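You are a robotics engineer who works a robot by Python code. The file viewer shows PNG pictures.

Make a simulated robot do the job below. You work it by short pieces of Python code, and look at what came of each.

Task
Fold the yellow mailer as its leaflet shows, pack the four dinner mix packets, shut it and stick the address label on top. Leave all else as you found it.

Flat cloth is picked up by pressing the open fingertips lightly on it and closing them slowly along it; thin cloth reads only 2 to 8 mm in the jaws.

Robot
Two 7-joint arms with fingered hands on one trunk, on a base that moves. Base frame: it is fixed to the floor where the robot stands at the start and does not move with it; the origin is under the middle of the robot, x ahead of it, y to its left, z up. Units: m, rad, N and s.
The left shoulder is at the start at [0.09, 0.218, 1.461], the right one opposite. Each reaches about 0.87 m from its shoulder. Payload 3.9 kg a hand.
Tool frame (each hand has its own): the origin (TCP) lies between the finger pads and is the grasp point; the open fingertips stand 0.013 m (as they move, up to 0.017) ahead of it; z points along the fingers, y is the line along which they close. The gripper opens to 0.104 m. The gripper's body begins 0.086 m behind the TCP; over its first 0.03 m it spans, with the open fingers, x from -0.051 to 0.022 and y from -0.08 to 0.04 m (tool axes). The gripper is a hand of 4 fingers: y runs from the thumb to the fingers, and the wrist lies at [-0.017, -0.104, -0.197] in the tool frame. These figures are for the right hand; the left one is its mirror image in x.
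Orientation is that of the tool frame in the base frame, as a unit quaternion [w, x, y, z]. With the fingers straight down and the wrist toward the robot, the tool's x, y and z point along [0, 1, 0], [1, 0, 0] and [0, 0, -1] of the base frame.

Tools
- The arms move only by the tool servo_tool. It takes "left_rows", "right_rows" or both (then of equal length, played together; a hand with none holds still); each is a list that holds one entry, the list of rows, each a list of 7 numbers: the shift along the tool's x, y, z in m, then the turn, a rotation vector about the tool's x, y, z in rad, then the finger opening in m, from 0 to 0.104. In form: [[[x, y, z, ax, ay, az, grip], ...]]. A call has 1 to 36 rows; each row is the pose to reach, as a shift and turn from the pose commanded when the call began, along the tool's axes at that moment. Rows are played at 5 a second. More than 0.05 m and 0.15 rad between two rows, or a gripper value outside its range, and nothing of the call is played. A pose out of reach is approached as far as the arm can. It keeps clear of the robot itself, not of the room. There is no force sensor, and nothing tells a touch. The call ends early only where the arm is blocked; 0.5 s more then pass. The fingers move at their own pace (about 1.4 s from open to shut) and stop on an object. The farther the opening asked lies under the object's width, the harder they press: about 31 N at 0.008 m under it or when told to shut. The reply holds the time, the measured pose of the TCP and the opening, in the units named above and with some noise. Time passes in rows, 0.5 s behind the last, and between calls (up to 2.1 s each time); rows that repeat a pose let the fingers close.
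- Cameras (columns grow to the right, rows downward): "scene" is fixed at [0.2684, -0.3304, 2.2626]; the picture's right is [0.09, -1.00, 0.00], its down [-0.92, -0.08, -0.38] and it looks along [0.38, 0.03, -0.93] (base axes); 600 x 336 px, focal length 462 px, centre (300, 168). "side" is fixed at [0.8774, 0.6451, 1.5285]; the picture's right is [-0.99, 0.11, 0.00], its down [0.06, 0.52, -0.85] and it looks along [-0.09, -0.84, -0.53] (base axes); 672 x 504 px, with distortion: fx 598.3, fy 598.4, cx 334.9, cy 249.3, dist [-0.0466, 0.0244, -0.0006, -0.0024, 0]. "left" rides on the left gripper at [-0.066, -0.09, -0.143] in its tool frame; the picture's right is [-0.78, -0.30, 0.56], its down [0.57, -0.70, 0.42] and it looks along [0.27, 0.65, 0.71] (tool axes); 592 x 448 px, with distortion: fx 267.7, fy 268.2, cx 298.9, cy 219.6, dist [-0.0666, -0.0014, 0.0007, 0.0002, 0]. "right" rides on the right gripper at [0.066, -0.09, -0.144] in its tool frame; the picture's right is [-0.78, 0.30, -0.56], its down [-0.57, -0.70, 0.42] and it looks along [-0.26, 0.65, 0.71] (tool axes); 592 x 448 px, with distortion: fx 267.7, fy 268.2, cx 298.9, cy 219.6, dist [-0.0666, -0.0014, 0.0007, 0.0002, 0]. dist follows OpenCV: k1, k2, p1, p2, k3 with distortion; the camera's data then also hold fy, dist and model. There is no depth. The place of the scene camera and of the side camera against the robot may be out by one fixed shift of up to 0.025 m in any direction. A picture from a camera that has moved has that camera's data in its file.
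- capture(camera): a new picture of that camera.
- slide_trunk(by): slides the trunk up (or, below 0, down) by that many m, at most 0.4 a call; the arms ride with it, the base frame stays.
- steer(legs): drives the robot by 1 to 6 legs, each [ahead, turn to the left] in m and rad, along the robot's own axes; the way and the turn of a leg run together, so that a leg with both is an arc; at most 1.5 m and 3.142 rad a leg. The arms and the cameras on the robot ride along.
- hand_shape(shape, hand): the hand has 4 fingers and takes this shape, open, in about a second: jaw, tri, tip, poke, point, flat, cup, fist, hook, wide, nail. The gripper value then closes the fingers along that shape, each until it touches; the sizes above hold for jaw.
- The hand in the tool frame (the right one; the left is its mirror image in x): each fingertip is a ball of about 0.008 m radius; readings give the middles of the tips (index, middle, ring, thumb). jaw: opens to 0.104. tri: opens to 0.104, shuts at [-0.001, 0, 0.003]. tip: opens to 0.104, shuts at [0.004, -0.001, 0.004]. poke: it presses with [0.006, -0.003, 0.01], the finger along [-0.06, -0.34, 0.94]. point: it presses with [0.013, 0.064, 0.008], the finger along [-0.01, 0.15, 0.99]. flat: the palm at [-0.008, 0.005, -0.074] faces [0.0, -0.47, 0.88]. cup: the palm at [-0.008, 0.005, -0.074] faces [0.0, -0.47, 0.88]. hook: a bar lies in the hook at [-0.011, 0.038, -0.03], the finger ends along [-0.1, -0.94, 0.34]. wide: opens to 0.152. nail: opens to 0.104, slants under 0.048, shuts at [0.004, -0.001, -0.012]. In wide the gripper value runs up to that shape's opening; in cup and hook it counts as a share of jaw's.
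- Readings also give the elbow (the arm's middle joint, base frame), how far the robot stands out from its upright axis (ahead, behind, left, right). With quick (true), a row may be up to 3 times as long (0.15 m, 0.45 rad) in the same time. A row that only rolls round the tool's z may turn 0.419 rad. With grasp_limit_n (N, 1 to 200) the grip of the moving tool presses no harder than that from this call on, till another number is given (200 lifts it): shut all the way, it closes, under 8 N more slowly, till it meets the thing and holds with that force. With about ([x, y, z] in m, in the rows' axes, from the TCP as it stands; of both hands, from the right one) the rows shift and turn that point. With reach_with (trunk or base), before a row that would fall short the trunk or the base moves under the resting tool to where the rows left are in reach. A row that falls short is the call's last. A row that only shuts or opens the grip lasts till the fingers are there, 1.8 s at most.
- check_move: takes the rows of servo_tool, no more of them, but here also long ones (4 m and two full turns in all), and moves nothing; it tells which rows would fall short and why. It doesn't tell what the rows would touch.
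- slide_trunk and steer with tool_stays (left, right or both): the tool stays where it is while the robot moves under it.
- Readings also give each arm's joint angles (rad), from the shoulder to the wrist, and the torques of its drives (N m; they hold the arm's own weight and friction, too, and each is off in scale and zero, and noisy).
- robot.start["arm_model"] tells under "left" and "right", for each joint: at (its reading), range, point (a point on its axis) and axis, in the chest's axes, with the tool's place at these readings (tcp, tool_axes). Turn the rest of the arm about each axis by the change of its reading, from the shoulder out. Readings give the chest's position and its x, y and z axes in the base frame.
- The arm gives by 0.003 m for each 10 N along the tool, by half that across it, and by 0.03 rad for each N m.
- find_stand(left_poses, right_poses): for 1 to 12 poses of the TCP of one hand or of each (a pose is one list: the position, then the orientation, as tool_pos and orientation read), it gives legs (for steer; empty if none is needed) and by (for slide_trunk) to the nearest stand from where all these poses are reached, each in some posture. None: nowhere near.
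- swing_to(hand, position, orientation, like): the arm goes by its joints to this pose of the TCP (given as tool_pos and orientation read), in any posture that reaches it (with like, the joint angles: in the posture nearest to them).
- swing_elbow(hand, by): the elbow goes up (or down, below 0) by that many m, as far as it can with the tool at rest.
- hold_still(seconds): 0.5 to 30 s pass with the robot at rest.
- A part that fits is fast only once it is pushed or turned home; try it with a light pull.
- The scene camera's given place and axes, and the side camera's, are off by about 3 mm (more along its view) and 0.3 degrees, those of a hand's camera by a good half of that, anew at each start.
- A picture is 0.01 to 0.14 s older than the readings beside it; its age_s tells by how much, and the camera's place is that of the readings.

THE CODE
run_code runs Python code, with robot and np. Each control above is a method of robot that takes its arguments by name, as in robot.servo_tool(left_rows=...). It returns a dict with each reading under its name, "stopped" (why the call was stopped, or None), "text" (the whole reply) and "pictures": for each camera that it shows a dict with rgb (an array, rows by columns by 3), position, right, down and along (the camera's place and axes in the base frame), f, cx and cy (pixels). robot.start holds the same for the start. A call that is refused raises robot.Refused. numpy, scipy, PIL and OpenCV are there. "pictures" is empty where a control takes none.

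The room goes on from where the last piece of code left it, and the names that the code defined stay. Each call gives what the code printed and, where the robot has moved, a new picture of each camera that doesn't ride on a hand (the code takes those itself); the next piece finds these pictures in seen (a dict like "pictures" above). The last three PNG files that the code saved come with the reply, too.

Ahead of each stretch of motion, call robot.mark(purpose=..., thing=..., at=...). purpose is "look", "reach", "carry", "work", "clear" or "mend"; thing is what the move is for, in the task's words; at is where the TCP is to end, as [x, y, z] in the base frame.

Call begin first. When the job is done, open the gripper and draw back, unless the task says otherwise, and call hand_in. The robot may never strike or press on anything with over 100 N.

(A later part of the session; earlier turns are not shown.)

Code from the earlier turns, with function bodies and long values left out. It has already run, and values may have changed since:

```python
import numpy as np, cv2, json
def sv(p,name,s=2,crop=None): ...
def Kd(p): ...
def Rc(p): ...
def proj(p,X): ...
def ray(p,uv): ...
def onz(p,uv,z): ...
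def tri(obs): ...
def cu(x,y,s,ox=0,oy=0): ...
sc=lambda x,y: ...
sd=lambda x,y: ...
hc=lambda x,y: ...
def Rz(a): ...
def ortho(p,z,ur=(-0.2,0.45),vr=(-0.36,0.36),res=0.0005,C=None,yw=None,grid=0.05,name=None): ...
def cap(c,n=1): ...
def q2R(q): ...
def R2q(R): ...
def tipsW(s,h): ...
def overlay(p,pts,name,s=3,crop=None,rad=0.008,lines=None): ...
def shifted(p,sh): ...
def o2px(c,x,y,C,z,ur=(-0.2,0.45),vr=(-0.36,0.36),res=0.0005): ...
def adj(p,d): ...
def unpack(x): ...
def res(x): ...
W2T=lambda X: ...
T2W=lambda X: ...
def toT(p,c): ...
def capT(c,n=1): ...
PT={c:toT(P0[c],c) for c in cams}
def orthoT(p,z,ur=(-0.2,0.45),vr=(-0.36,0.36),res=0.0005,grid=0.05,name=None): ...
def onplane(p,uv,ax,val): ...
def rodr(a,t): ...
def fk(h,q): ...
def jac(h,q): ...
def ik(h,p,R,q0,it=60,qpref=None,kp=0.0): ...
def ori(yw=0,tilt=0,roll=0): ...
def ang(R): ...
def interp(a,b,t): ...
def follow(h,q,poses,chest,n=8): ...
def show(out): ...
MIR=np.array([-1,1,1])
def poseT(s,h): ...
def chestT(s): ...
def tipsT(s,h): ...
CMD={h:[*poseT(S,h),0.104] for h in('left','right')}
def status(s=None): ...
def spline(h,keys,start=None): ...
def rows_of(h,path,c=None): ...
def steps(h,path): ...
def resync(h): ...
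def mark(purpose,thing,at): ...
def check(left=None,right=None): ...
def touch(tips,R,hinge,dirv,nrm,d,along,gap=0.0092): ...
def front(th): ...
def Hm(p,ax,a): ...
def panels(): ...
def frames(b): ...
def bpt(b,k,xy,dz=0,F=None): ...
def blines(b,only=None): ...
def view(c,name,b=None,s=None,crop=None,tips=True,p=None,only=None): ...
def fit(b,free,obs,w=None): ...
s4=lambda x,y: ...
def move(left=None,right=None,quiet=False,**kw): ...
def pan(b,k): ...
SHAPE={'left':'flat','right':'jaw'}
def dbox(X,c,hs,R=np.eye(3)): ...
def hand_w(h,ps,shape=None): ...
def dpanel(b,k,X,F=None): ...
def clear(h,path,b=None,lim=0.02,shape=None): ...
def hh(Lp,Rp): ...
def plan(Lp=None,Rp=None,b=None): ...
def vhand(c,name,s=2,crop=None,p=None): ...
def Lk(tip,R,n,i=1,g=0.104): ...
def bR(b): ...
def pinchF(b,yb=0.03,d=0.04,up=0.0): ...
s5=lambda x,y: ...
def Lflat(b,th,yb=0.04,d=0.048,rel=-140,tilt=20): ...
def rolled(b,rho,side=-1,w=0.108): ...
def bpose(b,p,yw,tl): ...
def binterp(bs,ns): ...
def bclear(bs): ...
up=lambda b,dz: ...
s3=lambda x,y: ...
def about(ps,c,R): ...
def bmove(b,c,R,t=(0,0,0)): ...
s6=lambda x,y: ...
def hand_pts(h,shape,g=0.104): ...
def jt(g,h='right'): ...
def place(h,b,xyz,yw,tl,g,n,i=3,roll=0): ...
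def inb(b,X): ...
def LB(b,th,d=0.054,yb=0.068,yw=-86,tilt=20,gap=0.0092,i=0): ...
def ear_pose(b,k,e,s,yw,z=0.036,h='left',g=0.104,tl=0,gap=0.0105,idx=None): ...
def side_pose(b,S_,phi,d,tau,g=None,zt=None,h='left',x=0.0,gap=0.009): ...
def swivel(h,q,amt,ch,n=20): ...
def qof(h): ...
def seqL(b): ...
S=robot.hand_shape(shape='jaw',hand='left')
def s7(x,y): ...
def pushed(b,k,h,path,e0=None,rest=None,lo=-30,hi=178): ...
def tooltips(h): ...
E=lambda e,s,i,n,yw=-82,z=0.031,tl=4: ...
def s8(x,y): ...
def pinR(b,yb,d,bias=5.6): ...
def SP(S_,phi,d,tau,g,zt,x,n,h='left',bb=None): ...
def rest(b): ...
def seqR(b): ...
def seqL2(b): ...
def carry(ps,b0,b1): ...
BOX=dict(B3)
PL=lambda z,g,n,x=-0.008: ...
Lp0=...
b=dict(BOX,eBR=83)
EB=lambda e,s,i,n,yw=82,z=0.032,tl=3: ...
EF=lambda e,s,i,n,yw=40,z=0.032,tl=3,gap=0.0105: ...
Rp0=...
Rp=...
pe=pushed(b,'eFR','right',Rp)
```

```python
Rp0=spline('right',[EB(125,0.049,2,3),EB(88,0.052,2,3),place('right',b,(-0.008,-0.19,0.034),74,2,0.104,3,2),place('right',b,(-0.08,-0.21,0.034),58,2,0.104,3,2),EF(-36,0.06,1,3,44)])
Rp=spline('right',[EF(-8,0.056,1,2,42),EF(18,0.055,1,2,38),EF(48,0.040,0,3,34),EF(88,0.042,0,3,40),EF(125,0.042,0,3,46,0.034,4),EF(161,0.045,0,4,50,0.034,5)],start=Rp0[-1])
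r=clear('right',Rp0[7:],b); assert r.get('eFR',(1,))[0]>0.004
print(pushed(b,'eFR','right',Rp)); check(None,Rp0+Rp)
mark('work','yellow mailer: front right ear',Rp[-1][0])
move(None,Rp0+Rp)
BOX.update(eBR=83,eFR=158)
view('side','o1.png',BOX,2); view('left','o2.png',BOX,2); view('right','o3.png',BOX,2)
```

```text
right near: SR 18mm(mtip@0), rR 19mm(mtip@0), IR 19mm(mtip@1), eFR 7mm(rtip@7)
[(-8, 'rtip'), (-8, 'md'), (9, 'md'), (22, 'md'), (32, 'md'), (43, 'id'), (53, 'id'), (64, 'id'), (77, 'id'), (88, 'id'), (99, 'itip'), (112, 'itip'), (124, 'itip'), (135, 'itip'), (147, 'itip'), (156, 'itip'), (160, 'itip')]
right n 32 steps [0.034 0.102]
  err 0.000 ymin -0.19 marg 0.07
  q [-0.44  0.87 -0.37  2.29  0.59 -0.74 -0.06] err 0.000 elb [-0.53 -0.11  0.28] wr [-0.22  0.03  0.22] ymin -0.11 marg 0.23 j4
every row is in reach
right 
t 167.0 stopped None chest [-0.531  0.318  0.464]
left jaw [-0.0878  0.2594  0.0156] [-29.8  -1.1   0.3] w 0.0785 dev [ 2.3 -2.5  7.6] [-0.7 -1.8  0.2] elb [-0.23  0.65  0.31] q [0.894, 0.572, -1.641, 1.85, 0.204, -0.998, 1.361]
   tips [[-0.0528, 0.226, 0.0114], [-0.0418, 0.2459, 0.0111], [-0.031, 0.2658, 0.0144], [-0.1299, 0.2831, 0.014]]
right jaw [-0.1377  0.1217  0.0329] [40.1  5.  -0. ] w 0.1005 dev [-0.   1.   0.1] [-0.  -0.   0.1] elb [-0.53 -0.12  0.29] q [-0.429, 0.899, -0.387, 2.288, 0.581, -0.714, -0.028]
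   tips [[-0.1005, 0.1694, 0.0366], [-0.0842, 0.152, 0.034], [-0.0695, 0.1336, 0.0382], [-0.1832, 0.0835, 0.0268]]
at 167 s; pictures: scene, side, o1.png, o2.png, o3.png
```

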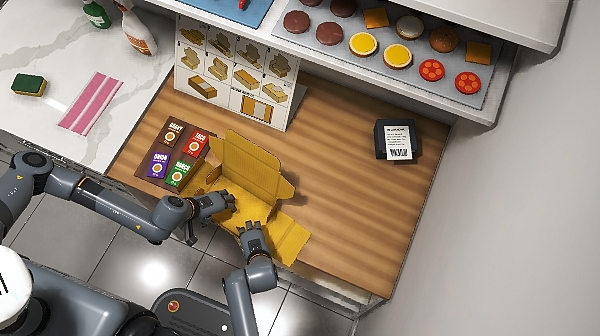

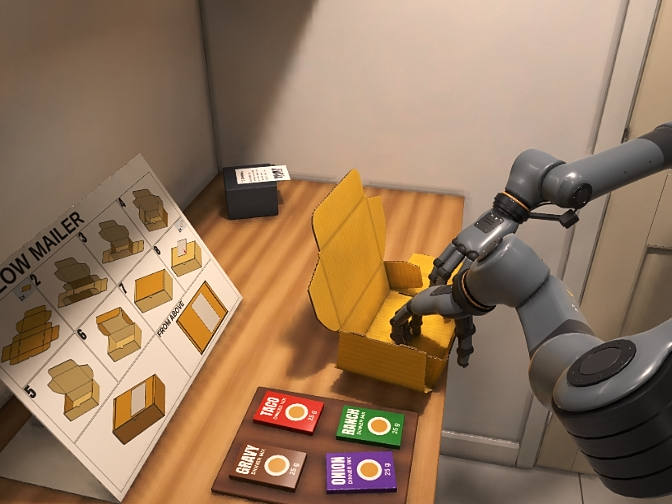

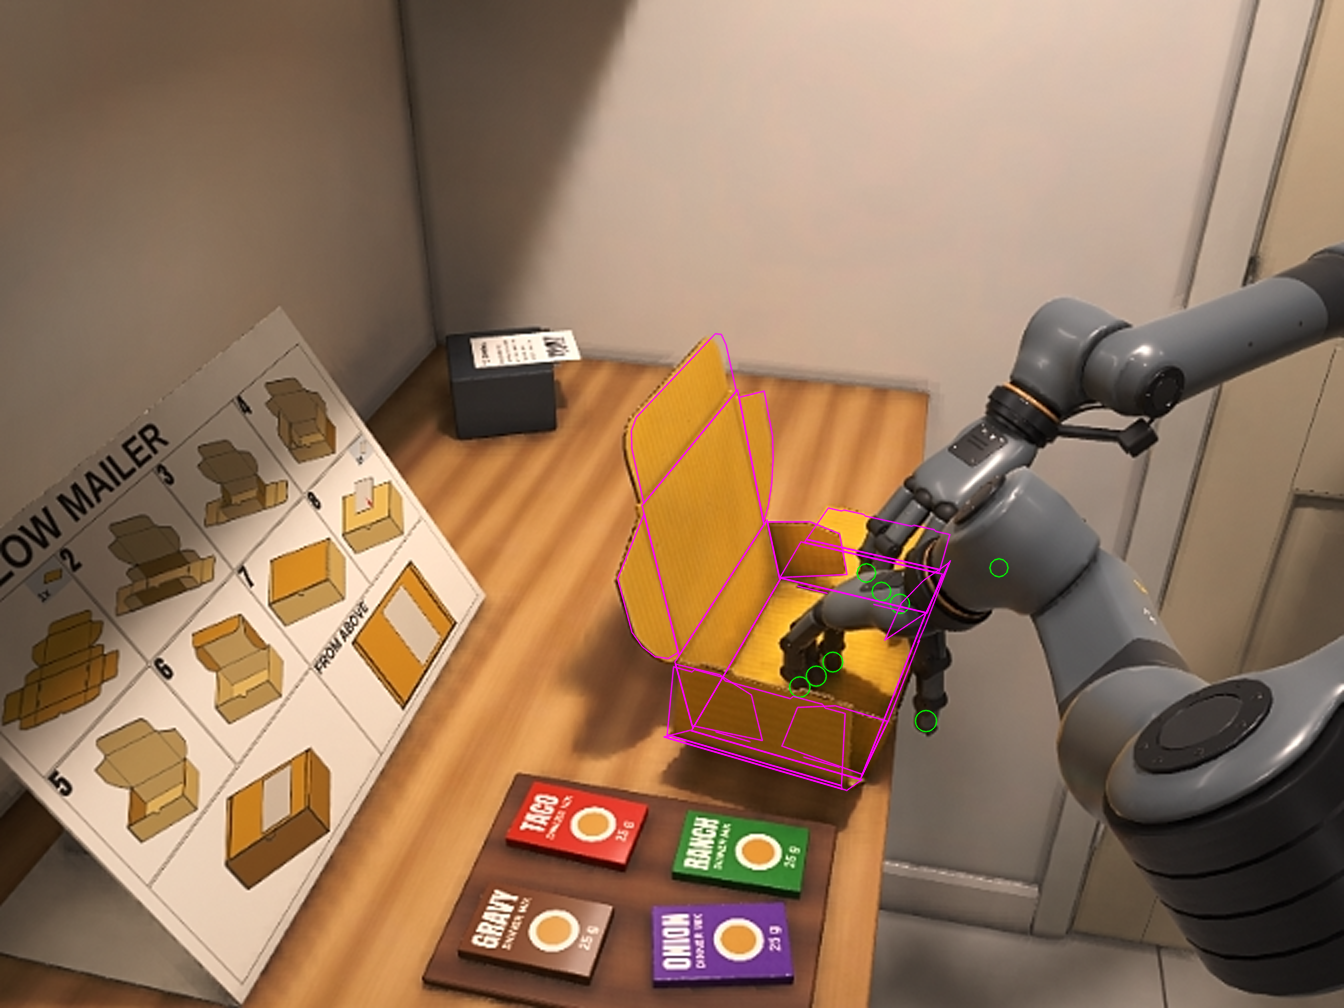

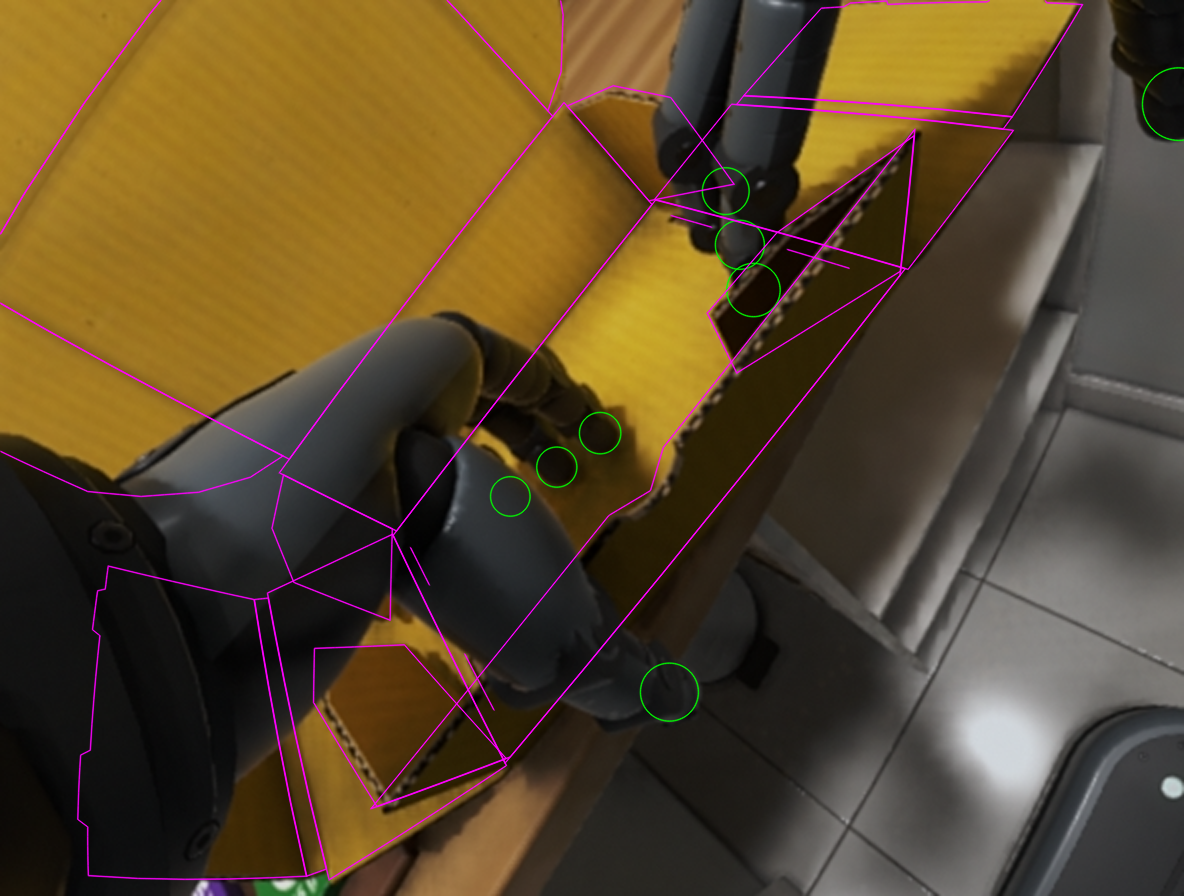

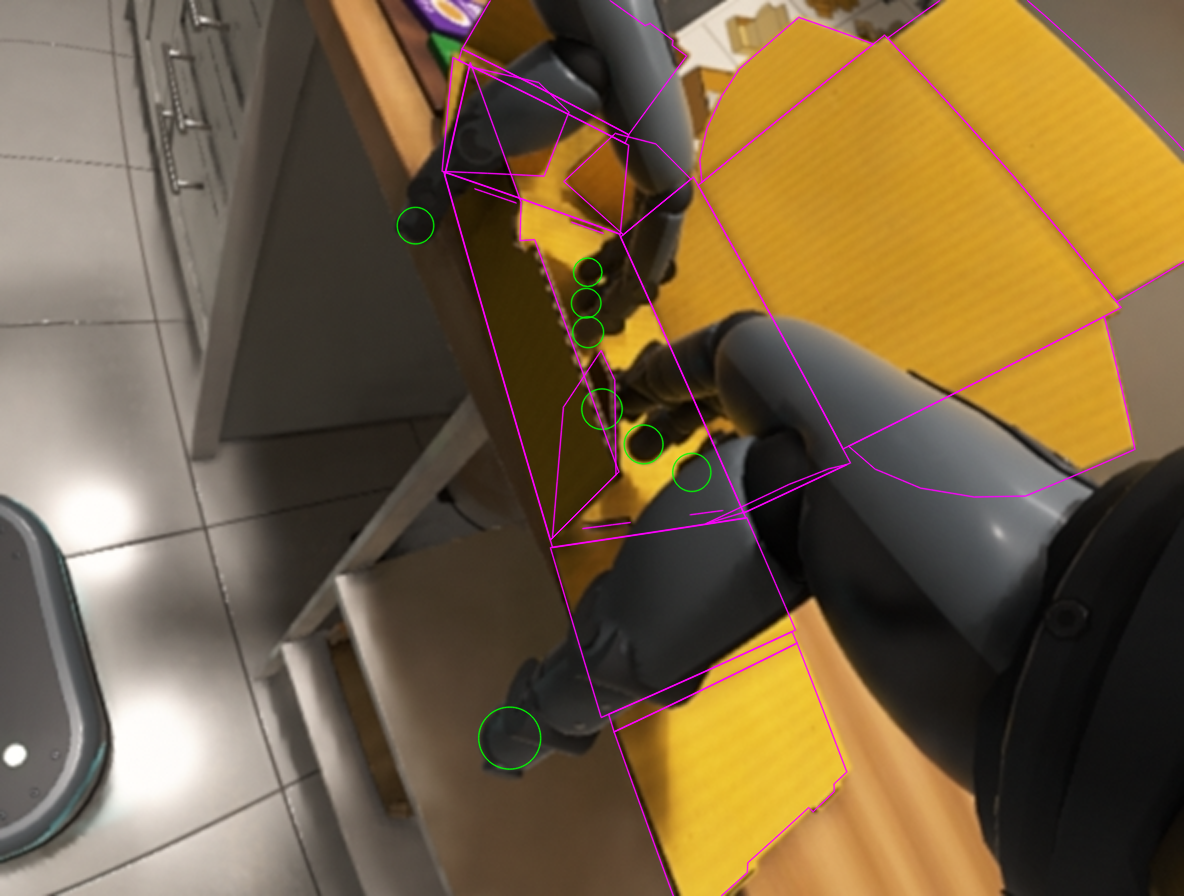

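```python
BOX.update(B=75,F=75); b=dict(BOX,eFR=82)
EF=lambda e,s,i,n,yw=40,z=0.032,tl=3,gap=0.0105:(*ear_pose(b,'eFR',e,s,yw,z,h='right',idx=i,tl=tl,gap=gap),n)
for ro in (70,):
  Rp=spline('right',[EF(125,0.043,0,3,46,0.034,4),EF(84,0.043,0,3,44,0.034),place('right',b,(-0.045,-0.19,0.05),26,3,0.104,4,None,22),place('right',b,(0.0,-0.15,0.05),0,0,0.104,7,None,ro)])
  print(pushed(b,'eFR','right',Rp[:8],158,82)); plan(None,Rp,b); clear('right',Rp[6:],b)
  show(follow('right',qof('right'),Rp+[place('right',b,(0.0,-0.075,0.045),0,0,0.104,7,None,ro)],chestT(S),3)[5::2])
```

```text
[(153, 'itip'), (138, 'itip'), (124, 'itip'), (111, 'itip'), (96, 'id'), (85, 'id'), (82, 'id'), (82, 'itip')]
right n 17 steps [0.012 0.178]
  err 0.000 ymin -0.14 marg 0.23
  q [-0.38  0.61  0.03  1.79  1.93 -0.69 -0.12] err 0.000 elb [-0.53 -0.07  0.24] wr [-0.2  -0.09  0.1 ] ymin -0.09 marg 0.72 j4
every row is in reach
right 
  right near: F 20mm(itip@0), eFR -9mm(id@4), eBR 5mm(rtip@2), rR 8mm(rtip@15), IR 10mm(rtip@14), table 9mm(rtip@16), SR 6mm(rtip@16)
  hand-hand (np.float64(0.057), 'imcp', 'ipip', 0)
  right near: eFR 7mm(id@0), rR 8mm(rtip@9), IR 10mm(rtip@8), table 9mm(rtip@10), SR 6mm(rtip@10)
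  q [-0.5   0.95 -0.27  2.27  0.64 -0.71  0.01] err 0.000 elb [-0.54 -0.13  0.31] wr [-0.22 -0.01  0.23] ymin -0.13 marg 0.24 j4
  q [-0.5   0.97 -0.18  2.24  0.84 -0.7   0.06] err 0.000 elb [-0.54 -0.14  0.31] wr [-0.21 -0.04  0.23] ymin -0.14 marg 0.27 j4
  q [-0.49  0.97 -0.09  2.17  1.12 -0.68  0.1 ] err 0.000 elb [-0.54 -0.14  0.31] wr [-0.2  -0.07  0.22] ymin -0.14 marg 0.34 j4
  q [-0.46  0.89 -0.04  2.06  1.43 -0.64  0.03] err 0.000 elb [-0.53 -0.13  0.3 ] wr [-0.2  -0.09  0.19] ymin -0.13 marg 0.45 j4
  q [-0.42  0.74  0.01  1.91  1.73 -0.67 -0.06] err 0.000 elb [-0.53 -0.1   0.26] wr [-0.2  -0.1   0.14] ymin -0.11 marg 0.60 j4
  q [-0.38  0.61  0.04  1.81  1.88 -0.7  -0.11] err 0.000 elb [-0.53 -0.07  0.24] wr [-0.2  -0.09  0.11] ymin -0.10 marg 0.70 j4
  q [-0.33  0.57 -0.14  1.87  1.74 -0.52  0.01] err 0.000 elb [-0.52 -0.05  0.22] wr [-0.19 -0.02  0.1 ] ymin -0.07 marg 0.65 j4
at 167 s; pictures: scene, side
```

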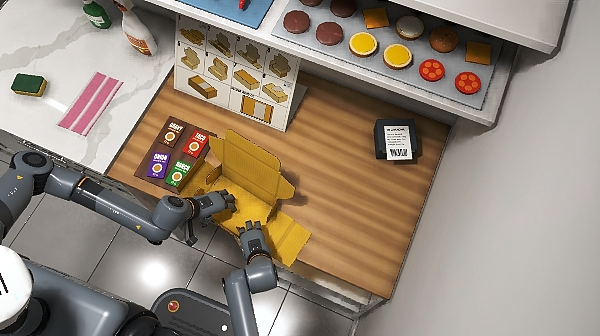

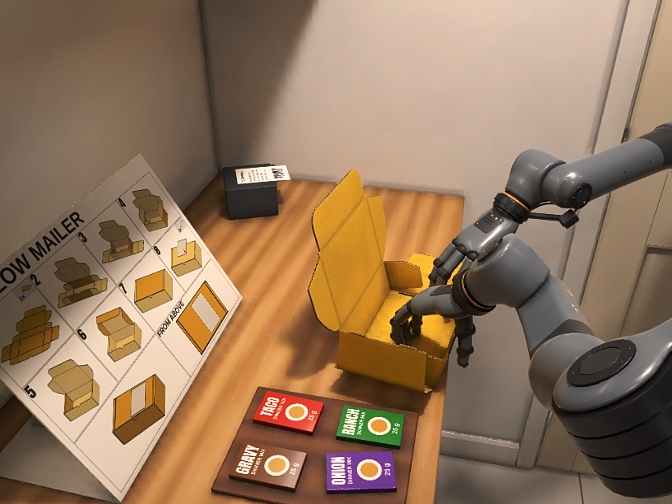

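```python
Rp=spline('right',[EF(125,0.043,0,3,46,0.034,4),EF(84,0.043,0,3,44,0.034),place('right',b,(-0.045,-0.19,0.052),26,3,0.104,5,None,24),place('right',b,(0.003,-0.146,0.051),0,0,0.104,9,None,70)])
print(steps('right',Rp)); clear('right',Rp[6:],b)
mark('reach','yellow mailer: front and back walls',Rp[-1][0])
move(None,Rp,quiet=True)
S=robot.hand_shape(shape='wide',hand='right'); CMD['right'][2]=0.152
status(); print(S['right_fingertips']); print(inb(b,tipsT(S,'right')).round(4))
BOX=dict(b)
view('side','o1.png',BOX,4,(300,130,560,420)); view('left','o2.png',BOX,2); view('right','o3.png',BOX,2)
```

```text
(np.float64(0.011145097130879807), 0.13353418981083637)
  right near: eFR 5mm(id@0), SR 7mm(rtip@13), rR 10mm(rtip@11), IR 13mm(rtip@10), table 10mm(rtip@13)
t 172.3 stopped None chest [-0.531  0.319  0.462]
left jaw [-0.0879  0.2594  0.0158] [-30.1  -1.2   0.3] w 0.0786 dev [ 2.2 -2.5  7.8] [-0.6 -1.7 -0.1] elb [-0.23  0.65  0.31] q [0.897, 0.576, -1.639, 1.857, 0.208, -1.004, 1.36]
   tips [[-0.0531, 0.2259, 0.0115], [-0.042, 0.2457, 0.0112], [-0.0311, 0.2655, 0.0145], [-0.1299, 0.2833, 0.0143]]
right wide [-0.0648  0.0804  0.0521] [-9.9 -0.1 69.9] w 0.1482 dev [-2.4 -0.3  1.1] [-0.1  0.1  0.1] elb [-0.53 -0.06  0.23] q [-0.379, 0.593, 0.044, 1.815, 1.887, -0.693, -0.086]
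   tips [[0.0163, 0.0589, 0.0709], [0.0124, 0.0533, 0.0454], [0.0091, 0.0423, 0.0218], [-0.1501, 0.0819, 0.0578]]
[[0.0154, 0.0836, -0.0132], [-0.0107, 0.0808, -0.0103], [-0.0368, 0.0795, -0.0129], [0.0006, -0.0843, -0.0143]]
[[ 0.0843 -0.1538  0.0709]
 [ 0.0815 -0.16    0.0454]
 [ 0.0801 -0.1714  0.0218]
 [-0.0836 -0.1601  0.0578]]
at 172 s; pictures: scene, side, o1.png, o2.png, o3.png
```

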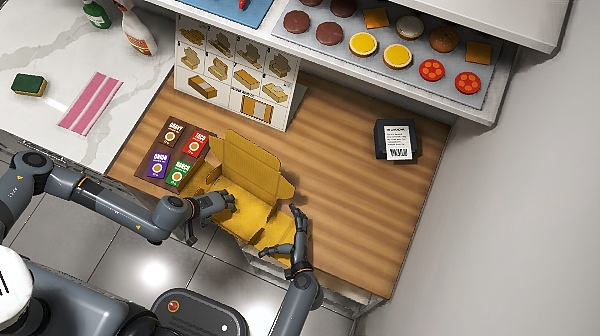

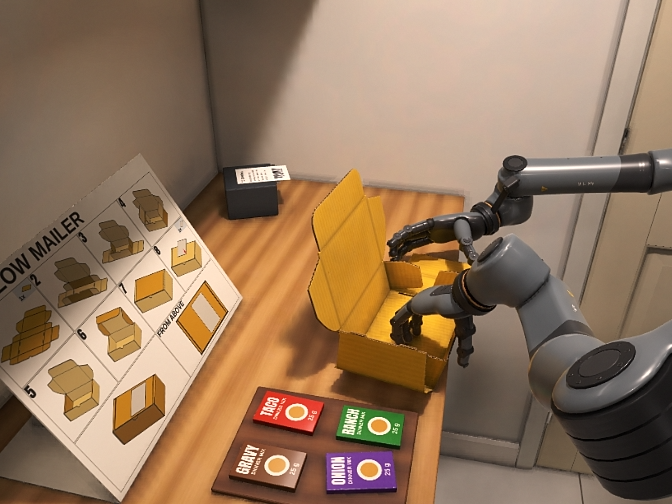

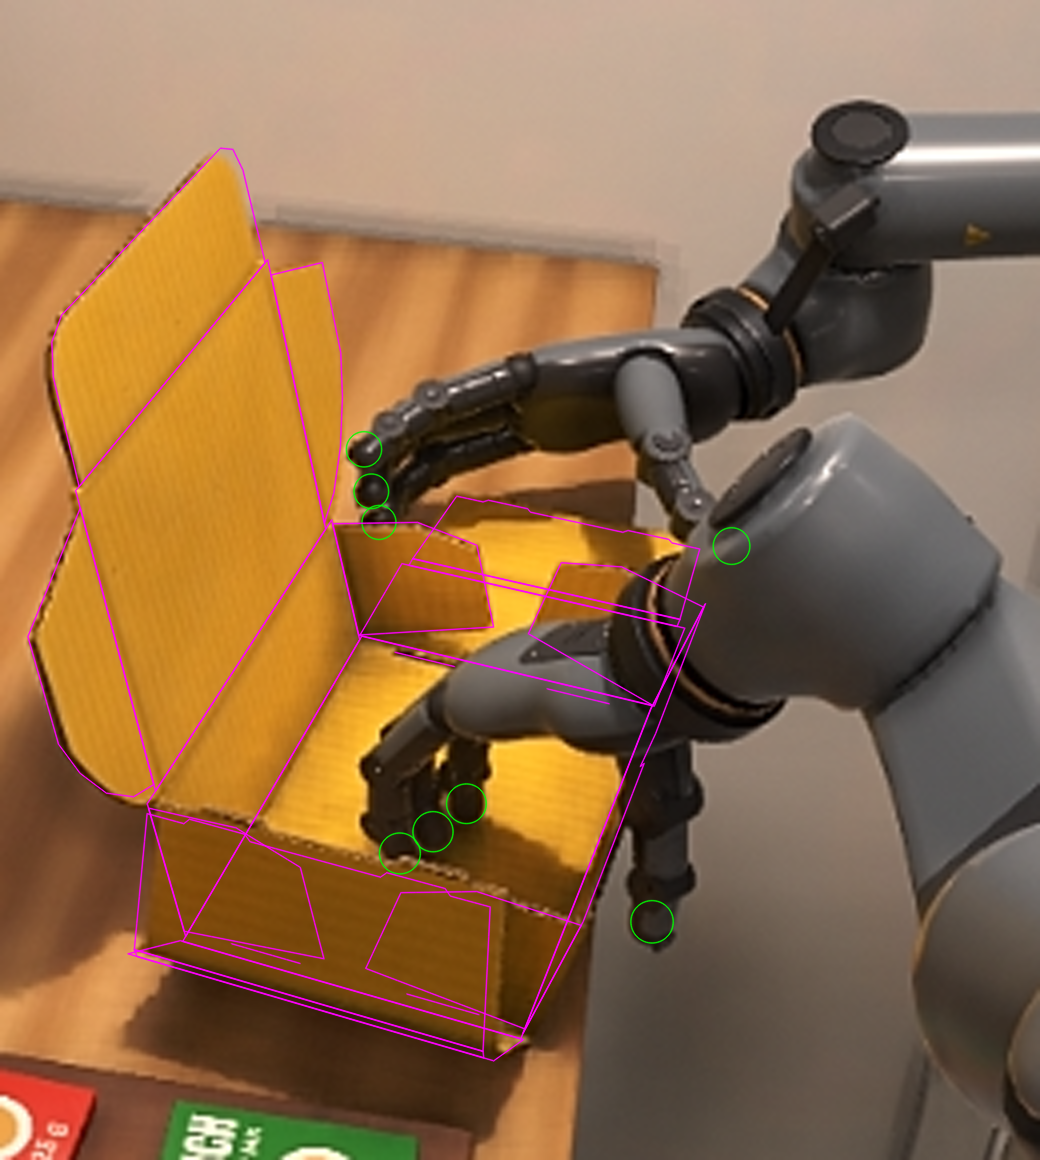

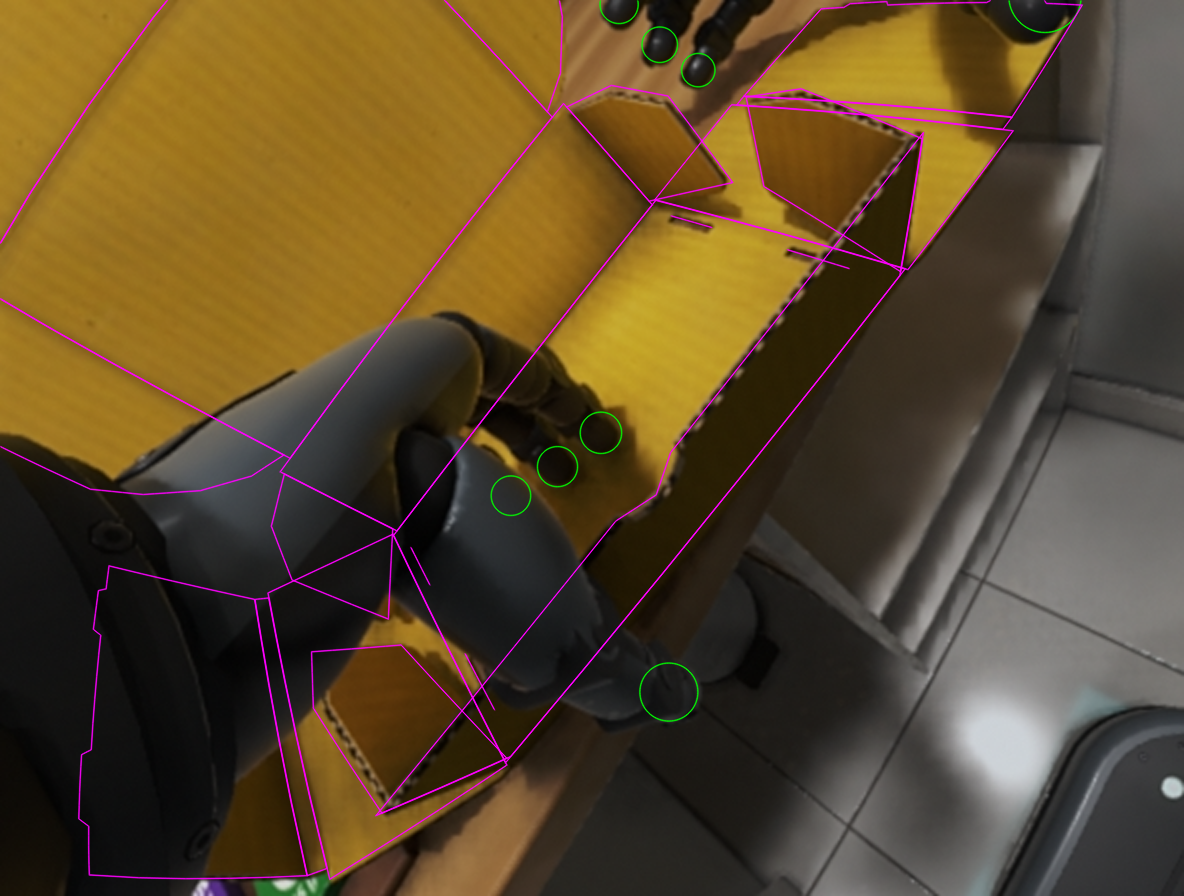

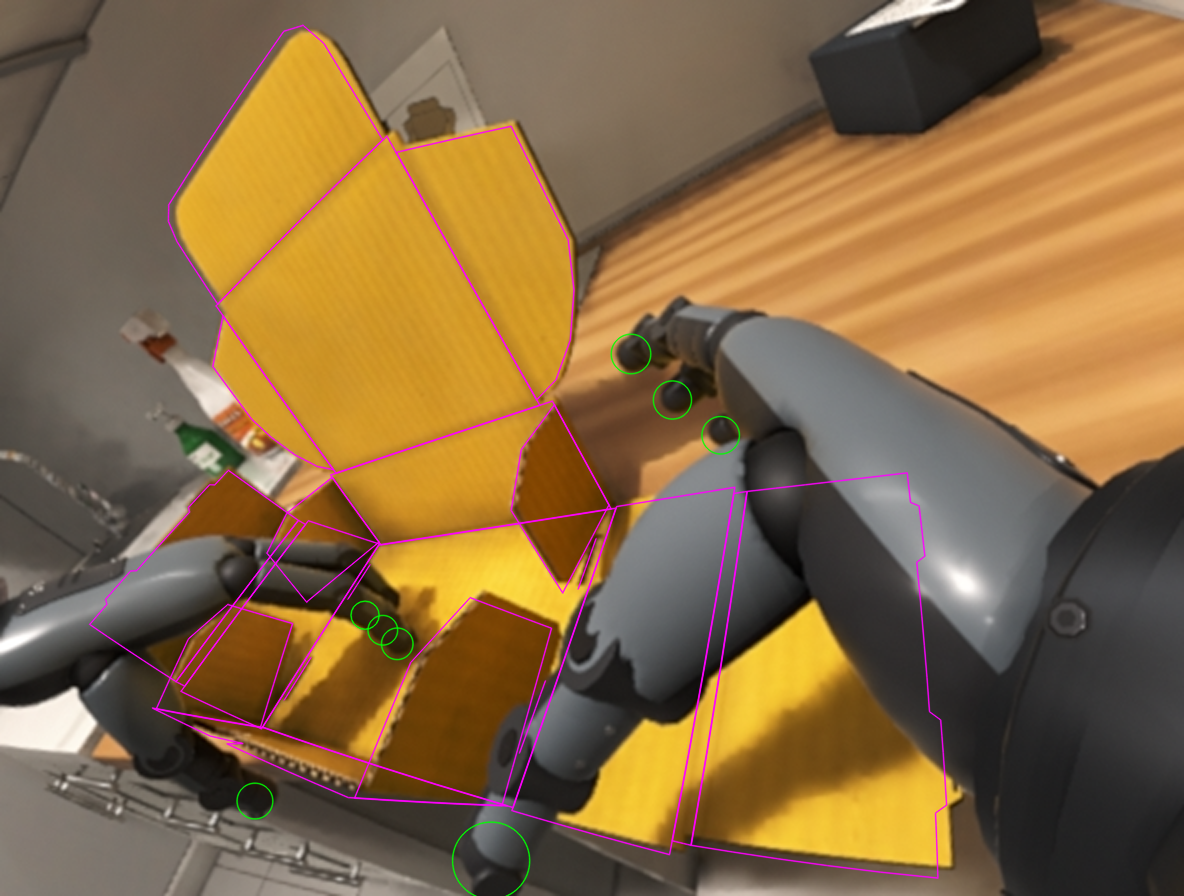

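```python
p,R=poseT(S,'right'); P=PT['side']
def ontool(uv,x0):
    o=np.array(P['position'],float); d=ray(P,uv); d=d if np.ndim(d)==1 and len(d)==3 else d[-1]
    ot=(o-p)@R; dt=np.array(d)@R; t=(x0-ot[0])/dt[0]; return (ot+t*dt).round(4)
for n,uv,x0 in [('mcp',(520,371),0.012),('pip',(432,397),0.0135),('dip',(388,426),0.0145),('tip',(364,449),0.0154),('tb',(645,390),0.005),('tm',(665,450),0.001),('tip_',(692,505),0.001),('ttip',(731,546),0.0006)]:
    print(n,ontool(s8(*uv),x0))
```

```text
mcp [ 0.012   0.0292 -0.0793]
pip [ 0.0135  0.0634 -0.0524]
dip [ 0.0145  0.0773 -0.0297]
tip [ 0.0154  0.0834 -0.0132]
tb [ 0.005  -0.0275 -0.0886]
tm [ 0.001  -0.0441 -0.0593]
tip_ [ 0.001  -0.0629 -0.0316]
ttip [ 0.0006 -0.0843 -0.0141]
at 172 s; pictures: none, as the robot has not moved
```

```python
_hp2=hand_pts
def hand_pts(h,shape,g=0.104):
    if shape!='wide': return _hp2(h,shape,g)
    J=_hp2(h,'jaw',min(g,0.104))
    if g<=0.104: return J
    a=(g-0.104)/0.048; m=MIR if h=='left' else 1; W={}
    for n,x,dy,dz in [('i',0.0154,0,0),('m',-0.0107,-0.002,0.003),('r',-0.0368,-0.004,0)]:
        W[n+'tip']=[x,0.0836+dy,-0.0132+dz]; W[n+'d']=[x*0.97,0.0773+dy,-0.0297+dz]; W[n+'pip']=[x*0.93,0.0634+dy,-0.0524+dz]; W[n+'p']=[x*0.9,0.046+dy,-0.066+dz]; W[n+'mcp']=[x*0.88,0.029,-0.079]
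    W.update(ttip=[0,-0.0843,-0.0143],td=[0,-0.0736,-0.023],tm=[0,-0.0629,-0.0316],tp=[0,-0.0441,-0.0593],tb=[0.004,-0.0275,-0.0886]); rr=dict(td=0.008,tm=0.0105,tp=0.014)
    return [(n,p+a*(np.array(W[n])*m-p) if n in W else p,rr.get(n,r)) for n,p,r in J]
SHAPE['right']='wide'
def wt(g,h='right'): return np.array([p for n,p,r in hand_pts(h,'wide',g) if n.endswith('tip')])
def PW(xyz,yw,g,n,i=0,ro=70,tl=0,bb=None):
    bb=bb or b; R=Rz(np.radians(bb['yaw']))@ori(yw,tl,ro); P=np.array([bb['x'],bb['y'],0])+Rz(np.radians(bb['yaw']))@np.array(xyz,float)
    return (P-R@wt(g)[i],R,g,n)
BOX.update(F=73,eFR=83); b=dict(BOX)
Rp=spline('right',[PW((0.096,-0.122,0.0595),10,0.152,4),PW((0.096,-0.096,0.0595),12,0.152,3),PW((0.077,-0.096,0.0595),10,0.152,3),PW((0.076,-0.096,0.0595),1,0.152,3),PW((0.078,-0.096,0.0595),1,0.130,4)])
for j,ps in enumerate(Rp): print(j,np.array([inb(b,ps[0]+ps[1]@t) for t in wt(ps[2])]).round(3).tolist())
print(pushed(b,'B','right',Rp)); print(pushed(b,'F','right',Rp))
plan(None,Rp,b); clear('right',Rp[:7],b); clear('right',Rp[9:13],dict(b,B=89));clear('right',Rp[-1:],dict(b,B=89,F=89))
```

```text
0 [[0.088, -0.15, 0.068], [0.086, -0.156, 0.043], [0.084, -0.167, 0.019], [-0.08, -0.16, 0.054]]
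1 [[0.091, -0.141, 0.065], [0.09, -0.147, 0.039], [0.089, -0.159, 0.016], [-0.076, -0.16, 0.051]]
2 [[0.094, -0.131, 0.061], [0.093, -0.137, 0.036], [0.093, -0.149, 0.012], [-0.071, -0.16, 0.047]]
3 [[0.096, -0.122, 0.06], [0.095, -0.128, 0.034], [0.095, -0.14, 0.01], [-0.068, -0.157, 0.045]]
4 [[0.097, -0.113, 0.06], [0.096, -0.119, 0.034], [0.096, -0.131, 0.01], [-0.067, -0.151, 0.045]]
5 [[0.096, -0.103, 0.06], [0.096, -0.109, 0.034], [0.096, -0.121, 0.01], [-0.067, -0.143, 0.045]]
6 [[0.096, -0.096, 0.06], [0.095, -0.102, 0.034], [0.096, -0.114, 0.01], [-0.067, -0.137, 0.045]]
7 [[0.091, -0.095, 0.06], [0.09, -0.101, 0.034], [0.091, -0.113, 0.01], [-0.072, -0.135, 0.045]]
8 [[0.082, -0.096, 0.06], [0.081, -0.102, 0.034], [0.081, -0.114, 0.01], [-0.082, -0.134, 0.045]]
9 [[0.077, -0.096, 0.06], [0.076, -0.102, 0.034], [0.076, -0.114, 0.01], [-0.087, -0.131, 0.045]]
10 [[0.077, -0.095, 0.06], [0.075, -0.102, 0.034], [0.075, -0.114, 0.01], [-0.089, -0.123, 0.045]]
11 [[0.076, -0.096, 0.06], [0.074, -0.102, 0.034], [0.073, -0.114, 0.01], [-0.091, -0.111, 0.045]]
12 [[0.076, -0.096, 0.06], [0.074, -0.102, 0.034], [0.072, -0.114, 0.01], [-0.092, -0.105, 0.045]]
13 [[0.077, -0.096, 0.06], [0.075, -0.102, 0.034], [0.073, -0.114, 0.011], [-0.088, -0.105, 0.046]]
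14 [[0.077, -0.096, 0.06], [0.076, -0.102, 0.035], [0.075, -0.114, 0.012], [-0.079, -0.105, 0.046]]
15 [[0.078, -0.096, 0.059], [0.077, -0.103, 0.035], [0.076, -0.115, 0.013], [-0.071, -0.105, 0.047]]
16 [[0.078, -0.096, 0.06], [0.077, -0.103, 0.036], [0.076, -0.115, 0.013], [-0.068, -0.105, 0.047]]
[(75, 'itip'), (75, 'itip'), (75, 'itip'), (75, 'itip'), (75, 'itip'), (75, 'itip'), (75, 'id'), (78, 'id'), (86, 'id'), (90, 'id'), (92, 'id'), (94, 'id'), (94, 'id'), (93, 'id'), (90, 'mtip'), (89, 'mtip'), (88, 'mtip')]
[(73, 'ttip'), (73, 'ttip'), (73, 'ttip'), (73, 'ttip'), (73, 'ttip'), (73, 'ttip'), (73, 'ttip'), (73, 'ttip'), (73, 'ttip'), (73, 'ttip'), (73, 'ttip'), (73, 'ttip'), (78, 'td'), (81, 'td'), (86, 'ttip'), (96, 'ttip'), (101, 'ttip')]
right n 17 steps [0.009 0.071]
  err 0.000 ymin -0.10 marg 0.66
  q [-0.32  0.57 -0.07  1.83  1.79 -0.61 -0.03] err 0.000 elb [-0.51 -0.05  0.22] wr [-0.18 -0.04  0.1 ] ymin -0.06 marg 0.69 j4
every row is in reach
right 
  right near: table 2mm(rtip@3), SR 0mm(rtip@12), rR 18mm(rtip@0), IR 18mm(rpip@2), wR -4mm(id@7), B -9mm(itip@8), eBR -7mm(mtip@15), lid -6mm(itip@8), base 3mm(rtip@12), eFR -9mm(ttip@14), F -9mm(ttip@14)
  hand-hand (np.float64(0.101), 'ipip', 'ttip', 16)
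  right near: table 2mm(rtip@3), SR 15mm(rtip@0), rR 18mm(rtip@0), IR 18mm(rpip@2), wR 0mm(id@6), B 3mm(id@6), eBR 4mm(id@6), lid 4mm(itip@6)
  right near: table 2mm(rtip@0), base 3mm(rtip@3), F -1mm(td@3), B -3mm(id@3), lid 1mm(itip@3), eFR -1mm(td@3), eBR -3mm(id@3), SR 0mm(rtip@3), rR 18mm(rpip@0), wR -2mm(id@3)
  right near: table 5mm(rtip@0), base 7mm(rtip@0), F -9mm(ttip@0), B 1mm(mtip@0), lid 2mm(itip@0), eFR -9mm(ttip@0), eBR 1mm(mtip@0), SR 5mm(rtip@0), wR 1mm(id@0)
at 172 s; pictures: scene, side
```

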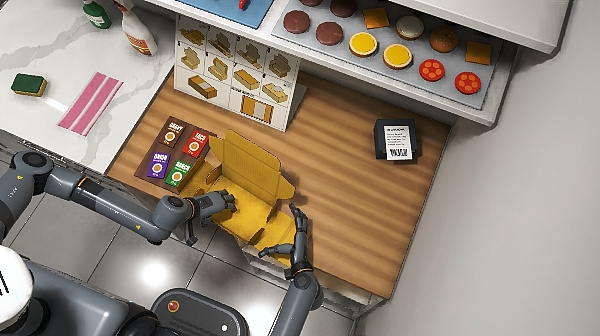

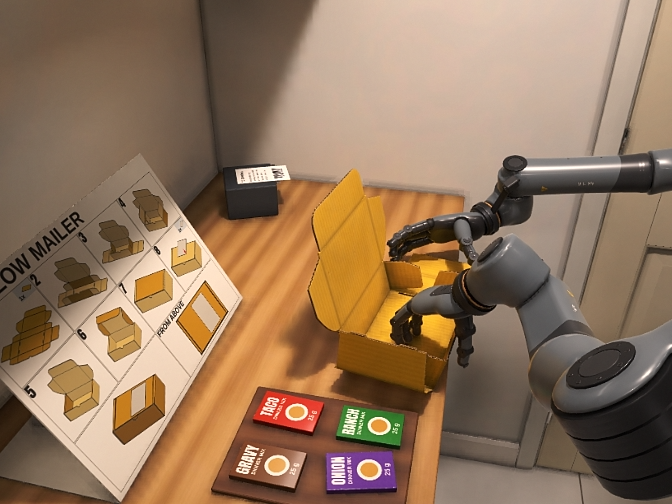

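```python
Rp=spline('right',[PW((0.098,-0.122,0.061),10,0.152,4),PW((0.098,-0.096,0.0605),12,0.152,3),PW((0.081,-0.096,0.0605),9,0.152,3),PW((0.0785,-0.096,0.0605),-1.5,0.152,4)])
for j,ps in enumerate(Rp[-6:]): print(j,np.array([inb(b,ps[0]+ps[1]@t) for t in wt(ps[2])]).round(3).tolist())
print(pushed(b,'B','right',Rp)); print(pushed(b,'F','right',Rp))
mark('reach','yellow mailer: front and back walls',Rp[-1][0])
move(None,Rp,grasp_limit_n=12)
BOX.update(B=89,F=82); print(inb(b,tipsT(S,'right')).round(4),S['right_fingertips'])
view('side','o1.png',BOX,4,(300,130,560,420)); view('left','o2.png',BOX,2); view('right','o3.png',BOX,2)
```

```text
0 [[0.085, -0.096, 0.06], [0.085, -0.102, 0.035], [0.085, -0.114, 0.011], [-0.079, -0.132, 0.046]]
1 [[0.081, -0.096, 0.06], [0.08, -0.102, 0.035], [0.08, -0.114, 0.011], [-0.084, -0.128, 0.046]]
2 [[0.081, -0.096, 0.06], [0.079, -0.102, 0.035], [0.079, -0.114, 0.011], [-0.086, -0.121, 0.046]]
3 [[0.08, -0.096, 0.06], [0.078, -0.102, 0.035], [0.077, -0.114, 0.011], [-0.088, -0.111, 0.046]]
4 [[0.079, -0.096, 0.06], [0.077, -0.102, 0.035], [0.075, -0.114, 0.011], [-0.089, -0.102, 0.046]]
5 [[0.078, -0.096, 0.06], [0.076, -0.102, 0.035], [0.074, -0.114, 0.011], [-0.09, -0.098, 0.046]]
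[(75, 'itip'), (75, 'itip'), (75, 'itip'), (75, 'itip'), (75, 'itip'), (75, 'itip'), (75, 'id'), (75, 'id'), (83, 'id'), (87, 'id'), (89, 'id'), (90, 'id'), (92, 'id'), (93, 'id')]
[(73, 'ttip'), (73, 'ttip'), (73, 'ttip'), (73, 'ttip'), (73, 'ttip'), (73, 'ttip'), (73, 'ttip'), (73, 'ttip'), (73, 'ttip'), (73, 'ttip'), (73, 'ttip'), (74, 'ttip'), (86, 'td'), (96, 'tm')]
t 175.6 stopped None chest [-0.529  0.317  0.464]
left jaw [-0.0875  0.2599  0.0154] [-29.7  -1.3   0.5] w 0.0768 dev [ 2.5 -2.   7.4] [-0.4 -1.7  0.3] elb [-0.23  0.65  0.31] q [0.895, 0.574, -1.641, 1.852, 0.206, -1.005, 1.361]
   tips [[-0.0525, 0.2267, 0.011], [-0.0438, 0.2475, 0.0117], [-0.0308, 0.2664, 0.0142], [-0.1297, 0.2835, 0.014]]
right wide [-0.0619  0.1354  0.0427] [-10.9  -0.1  70. ] w 0.1514 dev [-2.  -5.1  1.2] [0.  0.1 0.6] elb [-0.53 -0.05  0.23] q [-0.37, 0.555, -0.096, 1.874, 1.765, -0.543, -0.019]
   tips [[0.0164, 0.1118, 0.0616], [0.0178, 0.1037, 0.0378], [0.0152, 0.0919, 0.0129], [-0.147, 0.1372, 0.0468]]
[[ 0.0752 -0.1017  0.0616]
 [ 0.078  -0.1094  0.0378]
 [ 0.0774 -0.1215  0.0129]
 [-0.0902 -0.105   0.0468]] [[0.015, 0.0813, -0.0144], [-0.01, 0.0842, -0.0135], [-0.0375, 0.0839, -0.0163], [-0.0012, -0.084, -0.0148]]
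at 176 s; pictures: scene, side, o1.png, o2.png, o3.png
```

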